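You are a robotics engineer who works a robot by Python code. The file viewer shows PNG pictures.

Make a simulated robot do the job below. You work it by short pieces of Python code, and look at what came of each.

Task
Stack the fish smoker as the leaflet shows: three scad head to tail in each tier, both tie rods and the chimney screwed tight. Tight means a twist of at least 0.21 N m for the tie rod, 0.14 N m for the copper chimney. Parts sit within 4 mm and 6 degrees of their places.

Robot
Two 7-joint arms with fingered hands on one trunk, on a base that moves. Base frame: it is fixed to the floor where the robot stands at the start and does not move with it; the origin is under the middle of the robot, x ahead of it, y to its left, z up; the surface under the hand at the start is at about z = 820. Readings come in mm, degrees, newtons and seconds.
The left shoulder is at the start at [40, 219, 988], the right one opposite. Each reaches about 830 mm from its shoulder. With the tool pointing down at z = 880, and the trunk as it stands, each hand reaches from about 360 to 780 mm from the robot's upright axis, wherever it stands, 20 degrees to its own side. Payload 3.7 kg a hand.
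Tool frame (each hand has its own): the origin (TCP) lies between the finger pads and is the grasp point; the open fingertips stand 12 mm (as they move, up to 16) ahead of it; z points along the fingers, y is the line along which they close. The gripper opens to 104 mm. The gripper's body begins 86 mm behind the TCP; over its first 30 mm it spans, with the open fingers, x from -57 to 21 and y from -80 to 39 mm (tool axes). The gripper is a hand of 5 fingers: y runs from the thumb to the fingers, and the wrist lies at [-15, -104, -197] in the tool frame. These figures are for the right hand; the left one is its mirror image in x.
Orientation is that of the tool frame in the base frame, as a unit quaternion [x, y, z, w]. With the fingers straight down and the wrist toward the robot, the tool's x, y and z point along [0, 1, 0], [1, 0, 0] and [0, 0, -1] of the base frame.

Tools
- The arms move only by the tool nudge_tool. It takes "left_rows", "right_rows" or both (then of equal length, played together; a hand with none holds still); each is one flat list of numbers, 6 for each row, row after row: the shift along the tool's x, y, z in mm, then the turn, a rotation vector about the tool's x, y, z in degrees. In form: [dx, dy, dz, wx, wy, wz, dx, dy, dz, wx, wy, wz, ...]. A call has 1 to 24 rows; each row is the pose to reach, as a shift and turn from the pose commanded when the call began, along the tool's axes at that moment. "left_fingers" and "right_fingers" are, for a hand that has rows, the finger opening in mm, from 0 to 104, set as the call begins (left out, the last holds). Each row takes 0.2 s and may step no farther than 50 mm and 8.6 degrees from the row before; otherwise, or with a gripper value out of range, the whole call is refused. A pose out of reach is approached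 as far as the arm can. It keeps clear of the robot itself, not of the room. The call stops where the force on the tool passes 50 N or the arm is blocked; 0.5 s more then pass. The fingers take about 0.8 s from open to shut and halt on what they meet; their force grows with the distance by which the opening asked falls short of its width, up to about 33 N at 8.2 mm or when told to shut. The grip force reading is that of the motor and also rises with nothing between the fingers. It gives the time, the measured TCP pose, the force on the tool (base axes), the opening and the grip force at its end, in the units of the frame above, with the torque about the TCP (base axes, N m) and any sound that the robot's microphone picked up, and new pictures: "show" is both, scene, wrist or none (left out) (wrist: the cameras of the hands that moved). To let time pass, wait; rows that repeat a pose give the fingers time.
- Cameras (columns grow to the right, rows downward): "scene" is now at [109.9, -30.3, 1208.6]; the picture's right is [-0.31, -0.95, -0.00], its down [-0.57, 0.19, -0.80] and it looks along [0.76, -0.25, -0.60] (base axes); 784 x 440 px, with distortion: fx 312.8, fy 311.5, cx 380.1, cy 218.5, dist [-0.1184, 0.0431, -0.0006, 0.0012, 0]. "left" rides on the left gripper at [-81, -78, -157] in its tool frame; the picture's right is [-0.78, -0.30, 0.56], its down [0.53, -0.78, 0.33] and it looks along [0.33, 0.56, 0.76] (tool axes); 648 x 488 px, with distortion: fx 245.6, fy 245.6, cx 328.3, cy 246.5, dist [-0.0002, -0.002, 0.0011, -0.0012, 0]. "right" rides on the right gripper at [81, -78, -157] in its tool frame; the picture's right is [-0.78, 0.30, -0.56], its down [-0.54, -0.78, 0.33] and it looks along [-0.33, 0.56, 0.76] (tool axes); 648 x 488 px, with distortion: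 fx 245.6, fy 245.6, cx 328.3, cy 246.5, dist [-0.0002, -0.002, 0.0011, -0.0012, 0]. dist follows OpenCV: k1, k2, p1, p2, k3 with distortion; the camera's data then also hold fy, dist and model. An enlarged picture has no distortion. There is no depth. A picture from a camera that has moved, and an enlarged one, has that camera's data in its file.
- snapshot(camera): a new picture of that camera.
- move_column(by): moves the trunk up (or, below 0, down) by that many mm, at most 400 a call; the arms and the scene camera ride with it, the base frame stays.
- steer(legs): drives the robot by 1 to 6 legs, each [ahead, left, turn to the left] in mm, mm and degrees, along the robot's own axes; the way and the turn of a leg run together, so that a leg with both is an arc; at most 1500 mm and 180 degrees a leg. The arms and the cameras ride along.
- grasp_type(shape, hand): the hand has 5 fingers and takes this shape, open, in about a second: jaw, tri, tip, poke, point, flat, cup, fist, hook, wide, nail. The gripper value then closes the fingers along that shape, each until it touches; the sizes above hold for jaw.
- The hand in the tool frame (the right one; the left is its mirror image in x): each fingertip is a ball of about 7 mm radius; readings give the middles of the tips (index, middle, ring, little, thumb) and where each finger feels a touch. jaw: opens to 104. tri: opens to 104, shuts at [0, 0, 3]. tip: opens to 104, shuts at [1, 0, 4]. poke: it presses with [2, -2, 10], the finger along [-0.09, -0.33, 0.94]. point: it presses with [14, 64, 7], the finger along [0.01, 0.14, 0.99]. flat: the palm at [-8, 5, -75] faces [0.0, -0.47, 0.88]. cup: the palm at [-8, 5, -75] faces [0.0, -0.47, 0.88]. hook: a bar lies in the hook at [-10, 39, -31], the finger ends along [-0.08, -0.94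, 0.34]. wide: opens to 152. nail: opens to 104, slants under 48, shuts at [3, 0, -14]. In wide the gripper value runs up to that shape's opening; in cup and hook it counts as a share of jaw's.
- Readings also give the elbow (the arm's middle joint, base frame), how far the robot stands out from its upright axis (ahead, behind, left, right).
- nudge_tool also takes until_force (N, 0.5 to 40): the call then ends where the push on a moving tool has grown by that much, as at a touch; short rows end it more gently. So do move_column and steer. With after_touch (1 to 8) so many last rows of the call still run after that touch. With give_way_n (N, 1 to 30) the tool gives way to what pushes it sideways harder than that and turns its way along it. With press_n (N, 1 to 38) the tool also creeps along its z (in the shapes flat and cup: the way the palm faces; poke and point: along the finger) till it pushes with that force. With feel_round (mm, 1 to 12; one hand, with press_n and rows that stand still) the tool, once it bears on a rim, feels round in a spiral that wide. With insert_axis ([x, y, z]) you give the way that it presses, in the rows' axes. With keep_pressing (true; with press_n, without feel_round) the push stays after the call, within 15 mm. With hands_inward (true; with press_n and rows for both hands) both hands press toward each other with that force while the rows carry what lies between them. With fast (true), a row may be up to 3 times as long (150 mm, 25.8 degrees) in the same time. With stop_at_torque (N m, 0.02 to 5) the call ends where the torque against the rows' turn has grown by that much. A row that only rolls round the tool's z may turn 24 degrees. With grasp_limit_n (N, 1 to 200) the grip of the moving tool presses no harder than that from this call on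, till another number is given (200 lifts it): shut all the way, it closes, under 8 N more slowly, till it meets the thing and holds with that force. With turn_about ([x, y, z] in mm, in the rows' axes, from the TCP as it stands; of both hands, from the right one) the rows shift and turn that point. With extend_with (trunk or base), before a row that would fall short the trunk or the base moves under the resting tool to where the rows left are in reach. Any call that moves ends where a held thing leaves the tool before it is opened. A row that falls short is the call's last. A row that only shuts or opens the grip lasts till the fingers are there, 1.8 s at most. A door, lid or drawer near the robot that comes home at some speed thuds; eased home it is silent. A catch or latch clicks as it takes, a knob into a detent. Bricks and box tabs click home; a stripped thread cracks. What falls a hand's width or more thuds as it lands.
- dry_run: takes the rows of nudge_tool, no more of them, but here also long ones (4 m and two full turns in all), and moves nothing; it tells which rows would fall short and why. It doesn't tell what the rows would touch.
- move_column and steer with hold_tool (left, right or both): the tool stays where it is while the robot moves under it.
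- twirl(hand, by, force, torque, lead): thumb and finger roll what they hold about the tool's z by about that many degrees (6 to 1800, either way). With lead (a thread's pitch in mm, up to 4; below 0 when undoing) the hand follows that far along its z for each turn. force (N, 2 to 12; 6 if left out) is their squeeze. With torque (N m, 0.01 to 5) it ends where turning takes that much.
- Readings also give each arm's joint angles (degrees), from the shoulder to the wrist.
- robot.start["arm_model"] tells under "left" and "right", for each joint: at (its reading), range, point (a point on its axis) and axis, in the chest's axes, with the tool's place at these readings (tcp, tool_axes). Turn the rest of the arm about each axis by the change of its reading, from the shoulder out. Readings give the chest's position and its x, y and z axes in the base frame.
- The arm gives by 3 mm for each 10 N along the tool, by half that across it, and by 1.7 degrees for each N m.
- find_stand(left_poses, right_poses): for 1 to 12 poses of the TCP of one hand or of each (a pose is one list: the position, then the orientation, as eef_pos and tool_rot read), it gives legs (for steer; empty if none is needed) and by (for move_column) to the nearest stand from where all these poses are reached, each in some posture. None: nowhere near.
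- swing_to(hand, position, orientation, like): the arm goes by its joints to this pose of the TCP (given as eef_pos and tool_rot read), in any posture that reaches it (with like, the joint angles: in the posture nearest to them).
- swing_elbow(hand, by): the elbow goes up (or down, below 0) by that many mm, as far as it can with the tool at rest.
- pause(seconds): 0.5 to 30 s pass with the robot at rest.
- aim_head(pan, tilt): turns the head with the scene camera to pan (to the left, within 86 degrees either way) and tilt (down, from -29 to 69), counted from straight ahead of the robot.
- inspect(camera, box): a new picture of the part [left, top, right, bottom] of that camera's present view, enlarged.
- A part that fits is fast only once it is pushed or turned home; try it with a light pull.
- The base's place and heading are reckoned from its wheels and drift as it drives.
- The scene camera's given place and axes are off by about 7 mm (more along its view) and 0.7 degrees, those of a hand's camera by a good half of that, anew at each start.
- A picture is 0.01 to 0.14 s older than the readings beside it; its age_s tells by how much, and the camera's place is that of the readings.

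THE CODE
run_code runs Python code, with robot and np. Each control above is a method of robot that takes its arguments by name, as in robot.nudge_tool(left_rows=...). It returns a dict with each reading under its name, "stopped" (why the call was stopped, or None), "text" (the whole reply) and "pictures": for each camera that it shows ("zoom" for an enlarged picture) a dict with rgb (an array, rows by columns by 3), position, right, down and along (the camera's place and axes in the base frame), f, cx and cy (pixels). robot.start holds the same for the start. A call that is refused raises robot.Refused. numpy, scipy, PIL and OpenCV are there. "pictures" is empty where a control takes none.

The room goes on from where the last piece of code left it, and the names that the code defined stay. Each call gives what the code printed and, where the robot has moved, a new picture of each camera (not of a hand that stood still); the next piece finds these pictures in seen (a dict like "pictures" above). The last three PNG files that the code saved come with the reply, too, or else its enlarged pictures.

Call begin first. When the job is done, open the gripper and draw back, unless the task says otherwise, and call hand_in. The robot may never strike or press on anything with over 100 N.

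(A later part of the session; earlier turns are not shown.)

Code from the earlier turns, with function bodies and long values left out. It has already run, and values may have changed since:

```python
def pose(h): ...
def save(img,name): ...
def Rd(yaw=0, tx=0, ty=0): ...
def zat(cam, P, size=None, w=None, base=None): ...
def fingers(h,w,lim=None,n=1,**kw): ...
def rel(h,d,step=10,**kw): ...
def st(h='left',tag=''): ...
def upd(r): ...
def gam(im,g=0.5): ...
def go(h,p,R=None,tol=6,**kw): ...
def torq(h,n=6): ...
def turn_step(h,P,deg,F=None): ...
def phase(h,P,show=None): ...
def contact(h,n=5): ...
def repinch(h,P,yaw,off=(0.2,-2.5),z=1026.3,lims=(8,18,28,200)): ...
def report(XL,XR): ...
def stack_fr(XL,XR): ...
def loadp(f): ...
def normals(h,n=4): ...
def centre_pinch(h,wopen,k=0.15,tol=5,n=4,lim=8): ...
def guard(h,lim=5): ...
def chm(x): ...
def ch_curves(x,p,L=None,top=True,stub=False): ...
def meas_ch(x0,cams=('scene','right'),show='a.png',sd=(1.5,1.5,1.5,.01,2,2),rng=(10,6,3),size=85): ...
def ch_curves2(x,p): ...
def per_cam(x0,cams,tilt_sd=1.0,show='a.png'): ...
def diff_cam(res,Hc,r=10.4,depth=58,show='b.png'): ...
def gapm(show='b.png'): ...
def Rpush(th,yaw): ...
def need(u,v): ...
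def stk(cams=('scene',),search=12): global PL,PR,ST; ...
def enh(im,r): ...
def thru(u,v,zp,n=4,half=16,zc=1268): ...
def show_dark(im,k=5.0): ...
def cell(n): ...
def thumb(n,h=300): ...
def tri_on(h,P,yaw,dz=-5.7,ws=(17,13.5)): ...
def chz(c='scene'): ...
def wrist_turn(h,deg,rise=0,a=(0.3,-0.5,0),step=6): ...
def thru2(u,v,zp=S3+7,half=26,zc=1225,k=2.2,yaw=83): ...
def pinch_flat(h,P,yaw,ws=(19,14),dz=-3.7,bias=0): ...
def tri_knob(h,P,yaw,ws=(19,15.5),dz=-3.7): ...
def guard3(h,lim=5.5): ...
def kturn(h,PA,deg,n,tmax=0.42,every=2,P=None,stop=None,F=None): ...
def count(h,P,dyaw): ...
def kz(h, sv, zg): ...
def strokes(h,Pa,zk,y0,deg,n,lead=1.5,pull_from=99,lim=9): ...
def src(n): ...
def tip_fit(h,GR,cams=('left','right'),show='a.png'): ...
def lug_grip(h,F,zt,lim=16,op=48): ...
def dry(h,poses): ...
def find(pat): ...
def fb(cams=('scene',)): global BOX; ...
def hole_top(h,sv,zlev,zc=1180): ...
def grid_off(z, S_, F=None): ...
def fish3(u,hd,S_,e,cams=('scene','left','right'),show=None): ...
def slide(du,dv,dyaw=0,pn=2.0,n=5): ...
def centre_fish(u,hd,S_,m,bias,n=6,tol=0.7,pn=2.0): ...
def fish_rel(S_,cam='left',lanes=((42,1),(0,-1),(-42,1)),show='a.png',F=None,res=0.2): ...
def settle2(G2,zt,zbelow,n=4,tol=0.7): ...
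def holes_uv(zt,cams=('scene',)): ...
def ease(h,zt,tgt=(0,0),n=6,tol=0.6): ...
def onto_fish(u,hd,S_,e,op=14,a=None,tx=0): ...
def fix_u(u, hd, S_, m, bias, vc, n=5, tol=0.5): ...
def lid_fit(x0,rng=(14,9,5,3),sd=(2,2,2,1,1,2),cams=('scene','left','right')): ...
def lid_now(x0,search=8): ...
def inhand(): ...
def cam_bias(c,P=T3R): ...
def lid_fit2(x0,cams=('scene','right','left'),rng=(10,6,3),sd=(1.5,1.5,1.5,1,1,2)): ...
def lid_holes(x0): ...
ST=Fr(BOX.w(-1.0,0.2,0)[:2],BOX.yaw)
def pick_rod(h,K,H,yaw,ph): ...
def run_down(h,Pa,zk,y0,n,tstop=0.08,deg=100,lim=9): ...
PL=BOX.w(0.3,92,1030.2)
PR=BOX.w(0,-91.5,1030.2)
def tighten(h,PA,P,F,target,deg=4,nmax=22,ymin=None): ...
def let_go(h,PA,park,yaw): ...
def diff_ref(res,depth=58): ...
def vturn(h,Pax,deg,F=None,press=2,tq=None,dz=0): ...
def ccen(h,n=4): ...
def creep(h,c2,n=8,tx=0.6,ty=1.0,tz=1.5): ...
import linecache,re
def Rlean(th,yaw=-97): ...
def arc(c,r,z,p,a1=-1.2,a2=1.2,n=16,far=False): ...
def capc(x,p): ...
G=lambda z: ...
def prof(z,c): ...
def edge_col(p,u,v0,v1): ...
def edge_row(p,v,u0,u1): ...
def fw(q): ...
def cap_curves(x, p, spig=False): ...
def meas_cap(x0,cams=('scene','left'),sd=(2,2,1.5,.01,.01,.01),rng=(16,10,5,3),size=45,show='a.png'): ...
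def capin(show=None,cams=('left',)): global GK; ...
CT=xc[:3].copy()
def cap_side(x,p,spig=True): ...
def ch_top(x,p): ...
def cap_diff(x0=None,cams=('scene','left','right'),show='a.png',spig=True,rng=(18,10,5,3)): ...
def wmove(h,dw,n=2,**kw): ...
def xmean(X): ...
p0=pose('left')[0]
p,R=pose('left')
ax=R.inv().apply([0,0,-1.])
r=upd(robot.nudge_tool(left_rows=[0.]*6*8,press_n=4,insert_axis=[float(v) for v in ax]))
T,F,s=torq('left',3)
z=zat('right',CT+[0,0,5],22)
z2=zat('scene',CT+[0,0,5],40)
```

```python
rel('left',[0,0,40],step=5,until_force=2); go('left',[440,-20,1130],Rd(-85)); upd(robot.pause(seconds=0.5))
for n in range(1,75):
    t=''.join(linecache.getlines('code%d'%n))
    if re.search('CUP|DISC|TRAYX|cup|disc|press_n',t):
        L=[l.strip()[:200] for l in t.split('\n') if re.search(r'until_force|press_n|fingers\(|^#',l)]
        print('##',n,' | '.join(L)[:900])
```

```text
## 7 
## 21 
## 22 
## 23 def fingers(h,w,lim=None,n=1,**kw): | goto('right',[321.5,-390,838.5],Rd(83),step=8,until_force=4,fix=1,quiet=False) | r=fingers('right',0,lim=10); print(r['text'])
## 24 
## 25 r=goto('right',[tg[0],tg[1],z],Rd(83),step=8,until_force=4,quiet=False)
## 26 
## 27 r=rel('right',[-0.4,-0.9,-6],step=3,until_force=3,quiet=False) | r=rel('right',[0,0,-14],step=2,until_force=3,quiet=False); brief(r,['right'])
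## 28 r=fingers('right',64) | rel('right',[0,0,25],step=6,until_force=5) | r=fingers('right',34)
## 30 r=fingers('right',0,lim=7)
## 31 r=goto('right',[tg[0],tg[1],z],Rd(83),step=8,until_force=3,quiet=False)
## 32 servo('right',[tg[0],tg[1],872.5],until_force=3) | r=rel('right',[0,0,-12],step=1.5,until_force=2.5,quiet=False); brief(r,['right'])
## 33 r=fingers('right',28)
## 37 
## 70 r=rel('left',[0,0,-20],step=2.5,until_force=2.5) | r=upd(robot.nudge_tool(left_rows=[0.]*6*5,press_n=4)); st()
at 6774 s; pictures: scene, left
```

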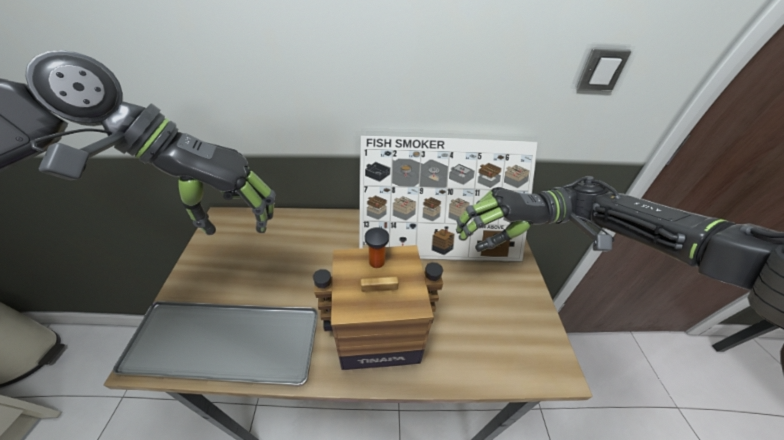

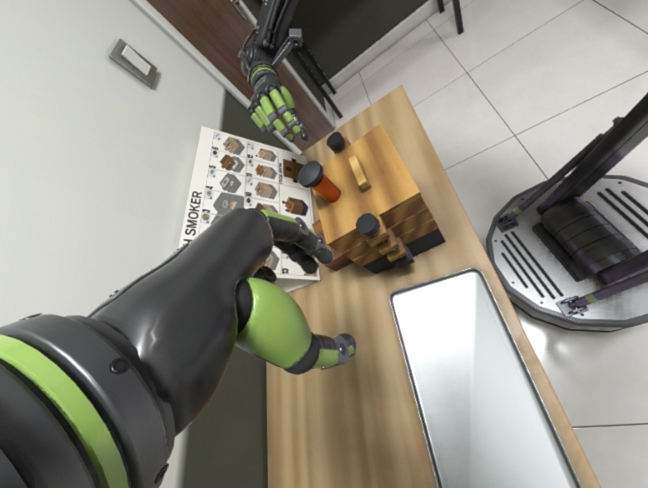

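```python
go('right',[400,-470,1090],Rd(90,tx=-15),until_force=5); go('right',[330,-520,1110],Rd(90)); upd(robot.pause(seconds=0.5))
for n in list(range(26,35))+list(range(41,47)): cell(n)
z=robot.inspect(camera='scene',box=[360,150,490,200])['pictures']['zoom']; save(z['rgb'],'a.png')
z=robot.inspect(camera='scene',box=[355,185,545,270])['pictures']['zoom']; save(z['rgb'],'b.png')
```

```text
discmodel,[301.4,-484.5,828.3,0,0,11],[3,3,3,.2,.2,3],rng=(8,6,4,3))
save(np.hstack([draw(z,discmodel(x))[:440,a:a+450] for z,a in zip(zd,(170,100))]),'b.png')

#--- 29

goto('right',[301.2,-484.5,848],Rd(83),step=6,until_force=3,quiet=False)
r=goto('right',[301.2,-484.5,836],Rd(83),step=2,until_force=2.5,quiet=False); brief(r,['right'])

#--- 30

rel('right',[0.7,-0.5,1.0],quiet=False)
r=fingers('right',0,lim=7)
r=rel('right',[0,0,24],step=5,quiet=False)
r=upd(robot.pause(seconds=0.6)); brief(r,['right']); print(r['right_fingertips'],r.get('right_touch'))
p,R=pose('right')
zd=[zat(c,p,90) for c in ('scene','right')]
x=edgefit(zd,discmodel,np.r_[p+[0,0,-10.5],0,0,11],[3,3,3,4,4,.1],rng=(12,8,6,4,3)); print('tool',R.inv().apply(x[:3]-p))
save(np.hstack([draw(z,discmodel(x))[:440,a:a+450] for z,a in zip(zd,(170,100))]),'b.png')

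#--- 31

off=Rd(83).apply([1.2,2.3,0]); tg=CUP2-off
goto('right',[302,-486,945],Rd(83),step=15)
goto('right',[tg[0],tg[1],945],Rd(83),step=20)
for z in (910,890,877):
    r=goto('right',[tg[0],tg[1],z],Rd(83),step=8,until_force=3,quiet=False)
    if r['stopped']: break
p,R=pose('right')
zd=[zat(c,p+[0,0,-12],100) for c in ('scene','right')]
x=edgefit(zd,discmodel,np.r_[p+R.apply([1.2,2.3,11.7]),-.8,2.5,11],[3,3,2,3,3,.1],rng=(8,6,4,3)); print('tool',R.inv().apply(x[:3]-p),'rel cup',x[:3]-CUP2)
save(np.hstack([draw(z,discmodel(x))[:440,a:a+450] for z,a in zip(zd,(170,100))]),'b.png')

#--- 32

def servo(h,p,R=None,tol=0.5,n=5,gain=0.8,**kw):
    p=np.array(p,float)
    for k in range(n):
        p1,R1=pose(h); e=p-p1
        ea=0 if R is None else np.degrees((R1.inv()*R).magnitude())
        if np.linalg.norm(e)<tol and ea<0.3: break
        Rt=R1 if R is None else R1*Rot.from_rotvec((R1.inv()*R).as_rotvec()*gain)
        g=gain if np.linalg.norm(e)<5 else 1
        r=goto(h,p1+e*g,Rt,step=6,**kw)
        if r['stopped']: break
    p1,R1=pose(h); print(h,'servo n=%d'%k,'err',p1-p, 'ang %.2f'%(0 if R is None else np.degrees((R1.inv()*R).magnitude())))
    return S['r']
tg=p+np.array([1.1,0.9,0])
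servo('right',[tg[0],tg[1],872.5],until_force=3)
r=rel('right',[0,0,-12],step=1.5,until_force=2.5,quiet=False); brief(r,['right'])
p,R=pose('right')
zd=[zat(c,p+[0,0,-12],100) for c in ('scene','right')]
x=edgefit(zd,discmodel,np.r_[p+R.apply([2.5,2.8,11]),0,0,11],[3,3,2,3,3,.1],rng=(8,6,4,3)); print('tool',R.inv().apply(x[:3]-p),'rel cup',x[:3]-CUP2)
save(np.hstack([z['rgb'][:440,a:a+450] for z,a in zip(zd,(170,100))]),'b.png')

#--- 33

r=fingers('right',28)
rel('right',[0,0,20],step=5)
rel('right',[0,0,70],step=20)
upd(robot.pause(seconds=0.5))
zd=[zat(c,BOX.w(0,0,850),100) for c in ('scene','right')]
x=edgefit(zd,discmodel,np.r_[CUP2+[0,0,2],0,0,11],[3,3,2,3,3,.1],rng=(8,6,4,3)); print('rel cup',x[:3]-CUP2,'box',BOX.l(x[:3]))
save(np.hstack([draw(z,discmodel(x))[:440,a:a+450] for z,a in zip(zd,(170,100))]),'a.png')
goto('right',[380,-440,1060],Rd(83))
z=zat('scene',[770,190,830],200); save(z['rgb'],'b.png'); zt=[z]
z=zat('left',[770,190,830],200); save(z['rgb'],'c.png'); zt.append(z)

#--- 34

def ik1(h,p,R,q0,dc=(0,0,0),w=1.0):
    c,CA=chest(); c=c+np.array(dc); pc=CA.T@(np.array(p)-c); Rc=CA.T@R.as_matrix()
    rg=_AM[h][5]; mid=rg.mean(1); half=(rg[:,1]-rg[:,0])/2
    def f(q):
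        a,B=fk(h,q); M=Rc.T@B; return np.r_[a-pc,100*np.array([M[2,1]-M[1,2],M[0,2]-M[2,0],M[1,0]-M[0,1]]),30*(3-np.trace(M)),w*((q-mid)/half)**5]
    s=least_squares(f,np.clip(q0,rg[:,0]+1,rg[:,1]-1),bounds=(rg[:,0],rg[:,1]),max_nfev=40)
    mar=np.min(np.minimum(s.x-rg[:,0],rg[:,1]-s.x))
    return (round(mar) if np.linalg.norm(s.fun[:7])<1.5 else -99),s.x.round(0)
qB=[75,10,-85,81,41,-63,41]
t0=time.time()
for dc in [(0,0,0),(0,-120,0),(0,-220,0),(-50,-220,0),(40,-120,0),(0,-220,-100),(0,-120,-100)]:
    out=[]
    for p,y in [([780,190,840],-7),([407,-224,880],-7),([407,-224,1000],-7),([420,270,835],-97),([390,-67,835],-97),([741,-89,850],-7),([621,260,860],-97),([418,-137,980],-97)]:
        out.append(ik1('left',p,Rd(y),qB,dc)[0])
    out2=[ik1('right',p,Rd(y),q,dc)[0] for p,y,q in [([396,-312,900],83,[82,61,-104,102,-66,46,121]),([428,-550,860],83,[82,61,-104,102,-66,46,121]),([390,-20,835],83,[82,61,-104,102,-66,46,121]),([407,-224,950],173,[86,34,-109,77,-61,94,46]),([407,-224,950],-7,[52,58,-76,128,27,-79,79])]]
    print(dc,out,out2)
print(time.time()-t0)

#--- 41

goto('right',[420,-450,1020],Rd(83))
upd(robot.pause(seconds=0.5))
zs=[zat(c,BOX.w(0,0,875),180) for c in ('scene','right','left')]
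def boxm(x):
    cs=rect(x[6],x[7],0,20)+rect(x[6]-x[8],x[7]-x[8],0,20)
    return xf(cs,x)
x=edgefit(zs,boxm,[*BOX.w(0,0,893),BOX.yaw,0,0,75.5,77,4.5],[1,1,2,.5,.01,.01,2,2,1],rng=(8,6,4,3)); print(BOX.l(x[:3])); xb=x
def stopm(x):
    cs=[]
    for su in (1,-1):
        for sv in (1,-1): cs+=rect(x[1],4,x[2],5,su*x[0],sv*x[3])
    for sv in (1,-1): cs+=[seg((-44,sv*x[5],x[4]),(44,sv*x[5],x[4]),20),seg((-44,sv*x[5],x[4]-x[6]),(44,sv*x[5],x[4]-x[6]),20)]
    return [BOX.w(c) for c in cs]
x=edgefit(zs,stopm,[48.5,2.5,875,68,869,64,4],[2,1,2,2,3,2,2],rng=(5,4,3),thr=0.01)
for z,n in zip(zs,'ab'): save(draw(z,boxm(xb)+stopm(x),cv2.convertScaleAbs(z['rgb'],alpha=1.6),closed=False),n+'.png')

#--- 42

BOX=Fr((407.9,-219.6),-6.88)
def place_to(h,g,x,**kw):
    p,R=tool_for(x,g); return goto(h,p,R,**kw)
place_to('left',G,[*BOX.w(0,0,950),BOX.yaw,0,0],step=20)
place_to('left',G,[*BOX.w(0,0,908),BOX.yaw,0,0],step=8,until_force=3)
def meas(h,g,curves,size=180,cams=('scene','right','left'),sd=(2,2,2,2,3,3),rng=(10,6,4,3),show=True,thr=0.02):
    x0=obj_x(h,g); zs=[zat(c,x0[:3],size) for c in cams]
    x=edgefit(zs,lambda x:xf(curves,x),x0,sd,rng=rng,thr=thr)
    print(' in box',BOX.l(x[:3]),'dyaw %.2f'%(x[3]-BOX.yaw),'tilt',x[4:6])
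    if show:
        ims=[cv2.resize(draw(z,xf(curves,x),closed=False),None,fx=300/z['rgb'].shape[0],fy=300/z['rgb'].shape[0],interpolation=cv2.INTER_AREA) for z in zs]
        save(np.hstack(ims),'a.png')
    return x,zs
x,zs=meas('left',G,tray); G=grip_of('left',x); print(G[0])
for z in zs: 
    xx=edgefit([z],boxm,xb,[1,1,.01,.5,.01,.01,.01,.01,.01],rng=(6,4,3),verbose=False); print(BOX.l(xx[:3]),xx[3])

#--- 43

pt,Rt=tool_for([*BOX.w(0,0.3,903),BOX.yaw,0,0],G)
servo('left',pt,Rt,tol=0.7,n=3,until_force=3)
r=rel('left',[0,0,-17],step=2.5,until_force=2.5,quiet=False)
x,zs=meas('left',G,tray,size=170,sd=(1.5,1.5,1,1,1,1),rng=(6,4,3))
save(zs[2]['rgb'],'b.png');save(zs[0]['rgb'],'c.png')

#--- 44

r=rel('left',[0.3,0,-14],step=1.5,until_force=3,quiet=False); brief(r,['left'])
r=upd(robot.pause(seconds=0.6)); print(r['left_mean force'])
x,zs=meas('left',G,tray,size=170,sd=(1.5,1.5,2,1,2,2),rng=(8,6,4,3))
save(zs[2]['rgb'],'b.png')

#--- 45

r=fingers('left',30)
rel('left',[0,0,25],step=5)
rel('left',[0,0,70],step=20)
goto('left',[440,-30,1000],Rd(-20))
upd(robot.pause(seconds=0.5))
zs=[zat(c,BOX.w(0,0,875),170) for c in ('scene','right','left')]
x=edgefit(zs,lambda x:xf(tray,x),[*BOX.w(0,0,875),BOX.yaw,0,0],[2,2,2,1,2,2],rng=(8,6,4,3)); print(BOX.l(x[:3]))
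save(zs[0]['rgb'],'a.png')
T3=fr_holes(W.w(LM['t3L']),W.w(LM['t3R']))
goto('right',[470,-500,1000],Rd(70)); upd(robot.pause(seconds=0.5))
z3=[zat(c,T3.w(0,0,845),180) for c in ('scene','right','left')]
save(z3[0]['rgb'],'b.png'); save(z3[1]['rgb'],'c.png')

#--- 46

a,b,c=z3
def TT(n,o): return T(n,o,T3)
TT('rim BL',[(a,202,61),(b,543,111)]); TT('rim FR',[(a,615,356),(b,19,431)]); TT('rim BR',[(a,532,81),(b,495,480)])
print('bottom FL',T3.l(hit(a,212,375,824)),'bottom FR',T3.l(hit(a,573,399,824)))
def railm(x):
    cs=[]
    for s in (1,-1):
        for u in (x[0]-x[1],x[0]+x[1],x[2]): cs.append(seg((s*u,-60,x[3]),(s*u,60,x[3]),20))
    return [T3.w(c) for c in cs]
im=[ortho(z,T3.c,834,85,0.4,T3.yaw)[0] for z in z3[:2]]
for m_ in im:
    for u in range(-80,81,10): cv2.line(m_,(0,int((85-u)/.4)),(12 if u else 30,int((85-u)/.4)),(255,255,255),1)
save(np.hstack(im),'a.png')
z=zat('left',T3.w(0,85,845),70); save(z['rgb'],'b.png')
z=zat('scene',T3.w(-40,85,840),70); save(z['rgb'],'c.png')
at 6782 s; pictures: scene, right, a.png, b.png
```

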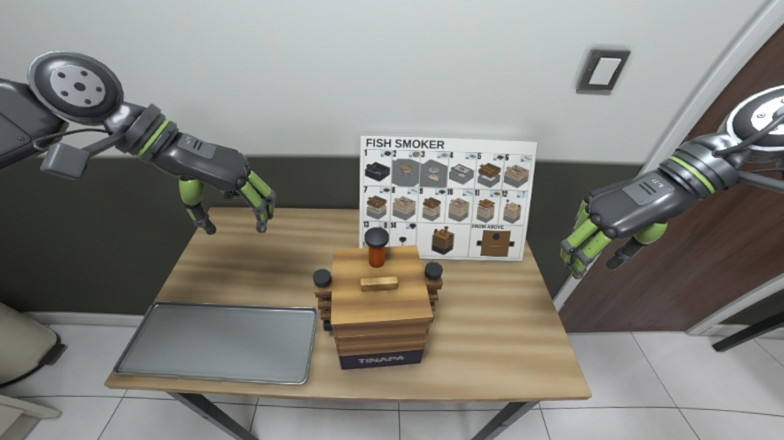

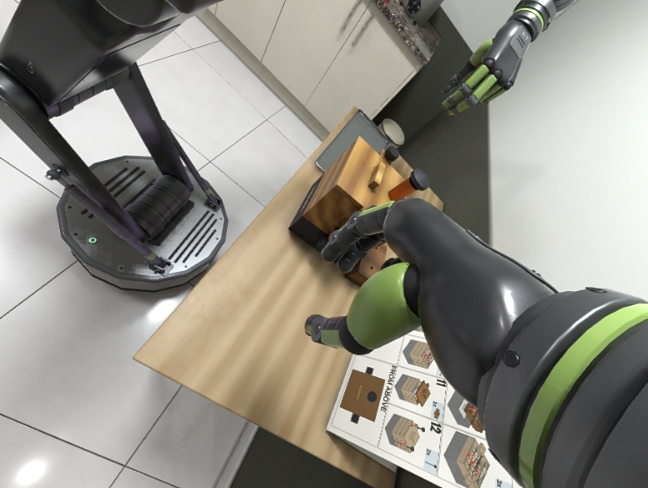

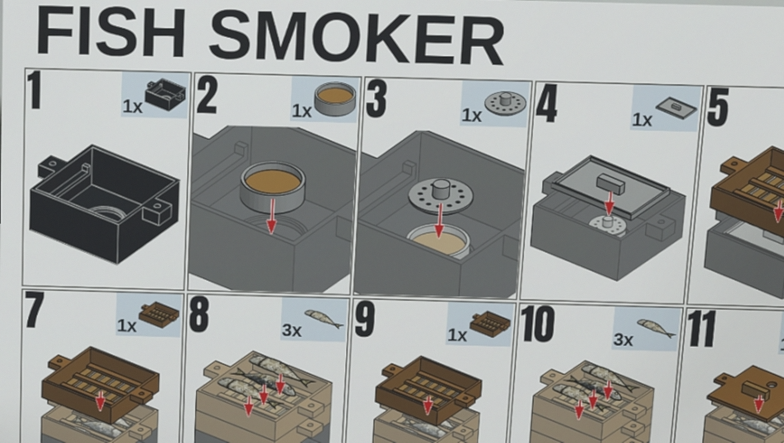

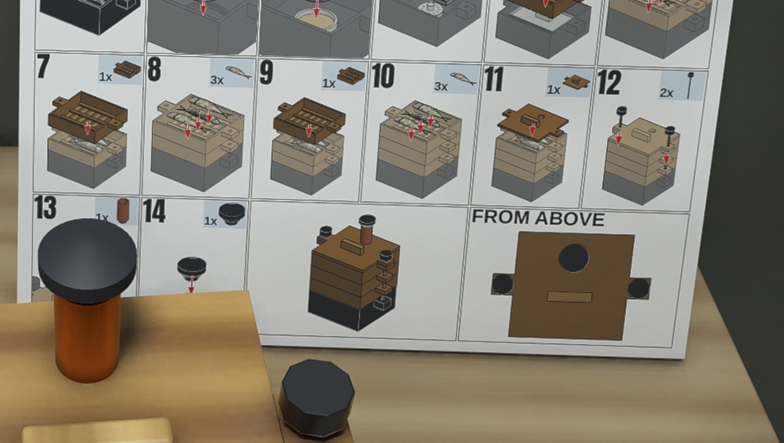

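```python
go('right',[400,-460,1080],Rd(90,tx=-25),until_force=5); go('right',[470,-430,1022],Rd(90,tx=-45),until_force=5); upd(robot.pause(seconds=0.5))
x0=np.r_[CT+[0,0,15.5],0,0,0]
d,X=cap_diff(x0,cams=('scene','right'),spig=False,rng=(8,5,3),show=None)
print(ST); stk(); print(ST,PL,PR)
z1=zat('right',ST.w(10,0,960),150); z2=zat('scene',ST.w(0,0,960),260)
save(np.hstack([gam(z1['rgb'],.7)[:440],z2['rgb'][:440]]),'a.png')
z3=zat('left',ST.w(0,0,960),170); z4=zat('right',CT+[0,0,-10],50); save(np.hstack([gam(z3['rgb'],.7),gam(z4['rgb'],.7)]),'b.png')
go('right',[380,-490,1085],Rd(90,tx=-15),until_force=5); go('right',[280,-520,1110],Rd(90)); go('left',[330,90,1120],Rd(-80))
fingers('left',90,lim=200); fingers('right',90,lim=200); upd(robot.aim_head(pan=-3,tilt=42)); st()
```

```text
right at [ 400.  -457.4 1081.5] err [0.  2.6 1.5] ang 0.48 q [97.5, 75.4, -102.3, 93.3, -26.5, 72.0, 93.5] F [-0.5, -0.1, 0.4]
   scene bore [  38.83   -0.22 1060.64] spigot end [  38.96   -0.22 1052.79] lean [-0.02 -0.06]
   right bore [  38.92   -0.36 1061.51] spigot end [  38.96   -0.07 1053.18] lean [-0.01 -0.01]
bore - spigot [-0.14 -0.    8.18] res [ 0.2 -0.   0.1 -0.2  0.  -0.1]
Fr(412.79,-223.76,yaw -1.31)
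centre [   2.58   -4.36 1030.2 ] shift [ 3.83 -3.91] rot 4.11 dist 183.4
Fr(412.89,-223.74,yaw -1.36) [ 415.07 -132.05 1030.2 ] [ 410.72 -315.43 1030.2 ]
right at [ 382.7 -490.7 1083.4] err [ 2.7 -0.7 -1.6] ang 0.26 q [100.2, 79.0, -99.4, 96.2, -37.4, 76.8, 101.0] F [0.3, -0.8, 0.0]
left w 91.6 gf 0.1 F [-0.5, 0.1, 1.0] p [329.0, 89.1, 1120.3] tips [[-8.8, 52.5, 4.7], [9.4, 52.4, 4.0], [25.2, -7.4, -55.5], [36.0, -7.7, -62.1], [0.9, -53.4, 3.4]] [] None
right w 90.3 gf 0.1 F [0.6, -0.1, -0.1] p [277.7, -519.9, 1108.4] tips [[7.7, 52.0, 4.0], [-9.4, 52.8, 4.2], [-25.0, -7.1, -56.7], [-36.0, -7.9, -61.9], [0.1, -52.9, 3.4]] [] None
 t=6803.6 p [329.0, 89.1, 1120.3] w 91.6 gf 0.2 F [-1.5, -0.1, 0.6] tips [[-8.8, 52.5, 4.7], [9.4, 52.4, 4.0], [0.3, -52.1, 2.4]] touch None
at 6804 s; pictures: scene, right, left, a.png, b.png
```

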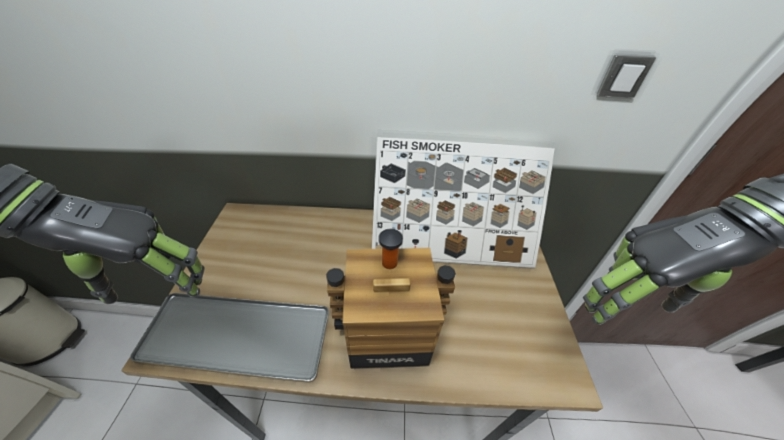

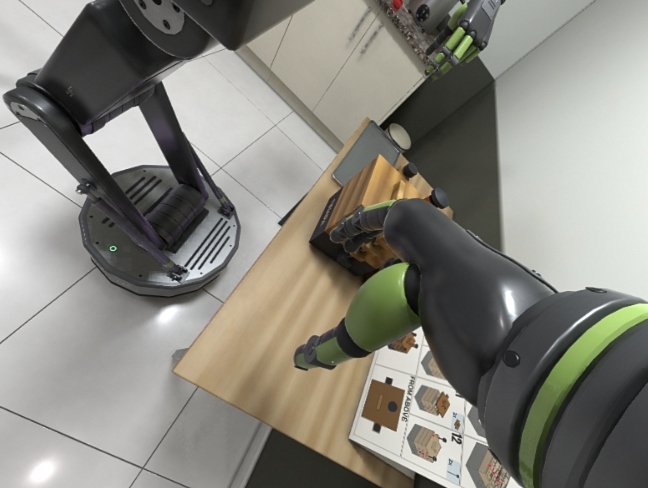

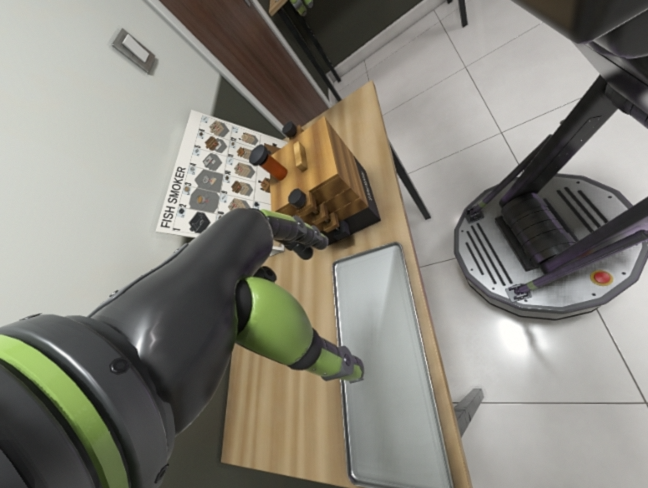

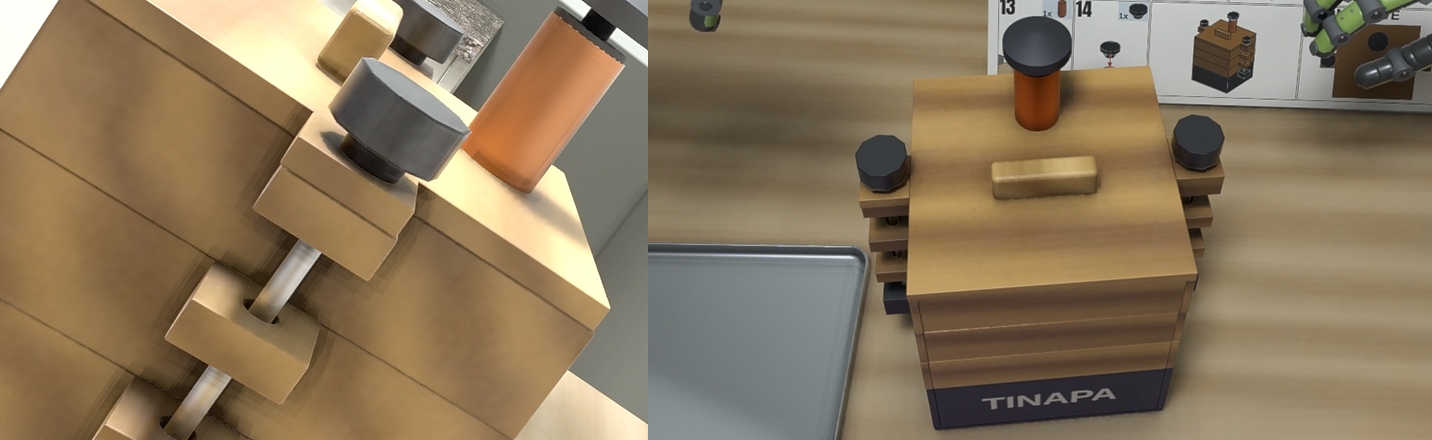

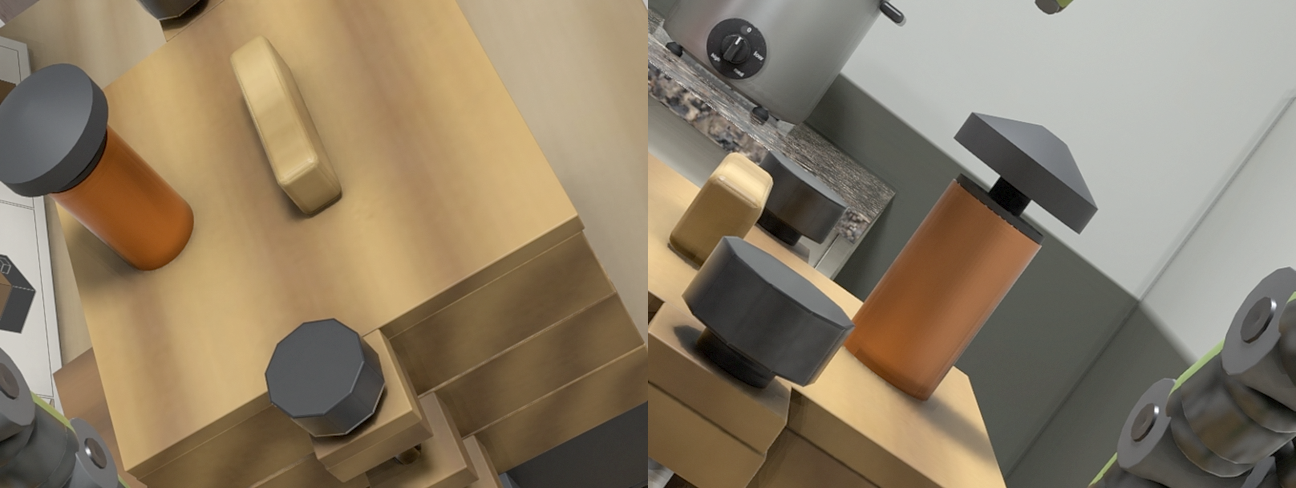

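Request:
hand_in()

```text
Handed in.
```

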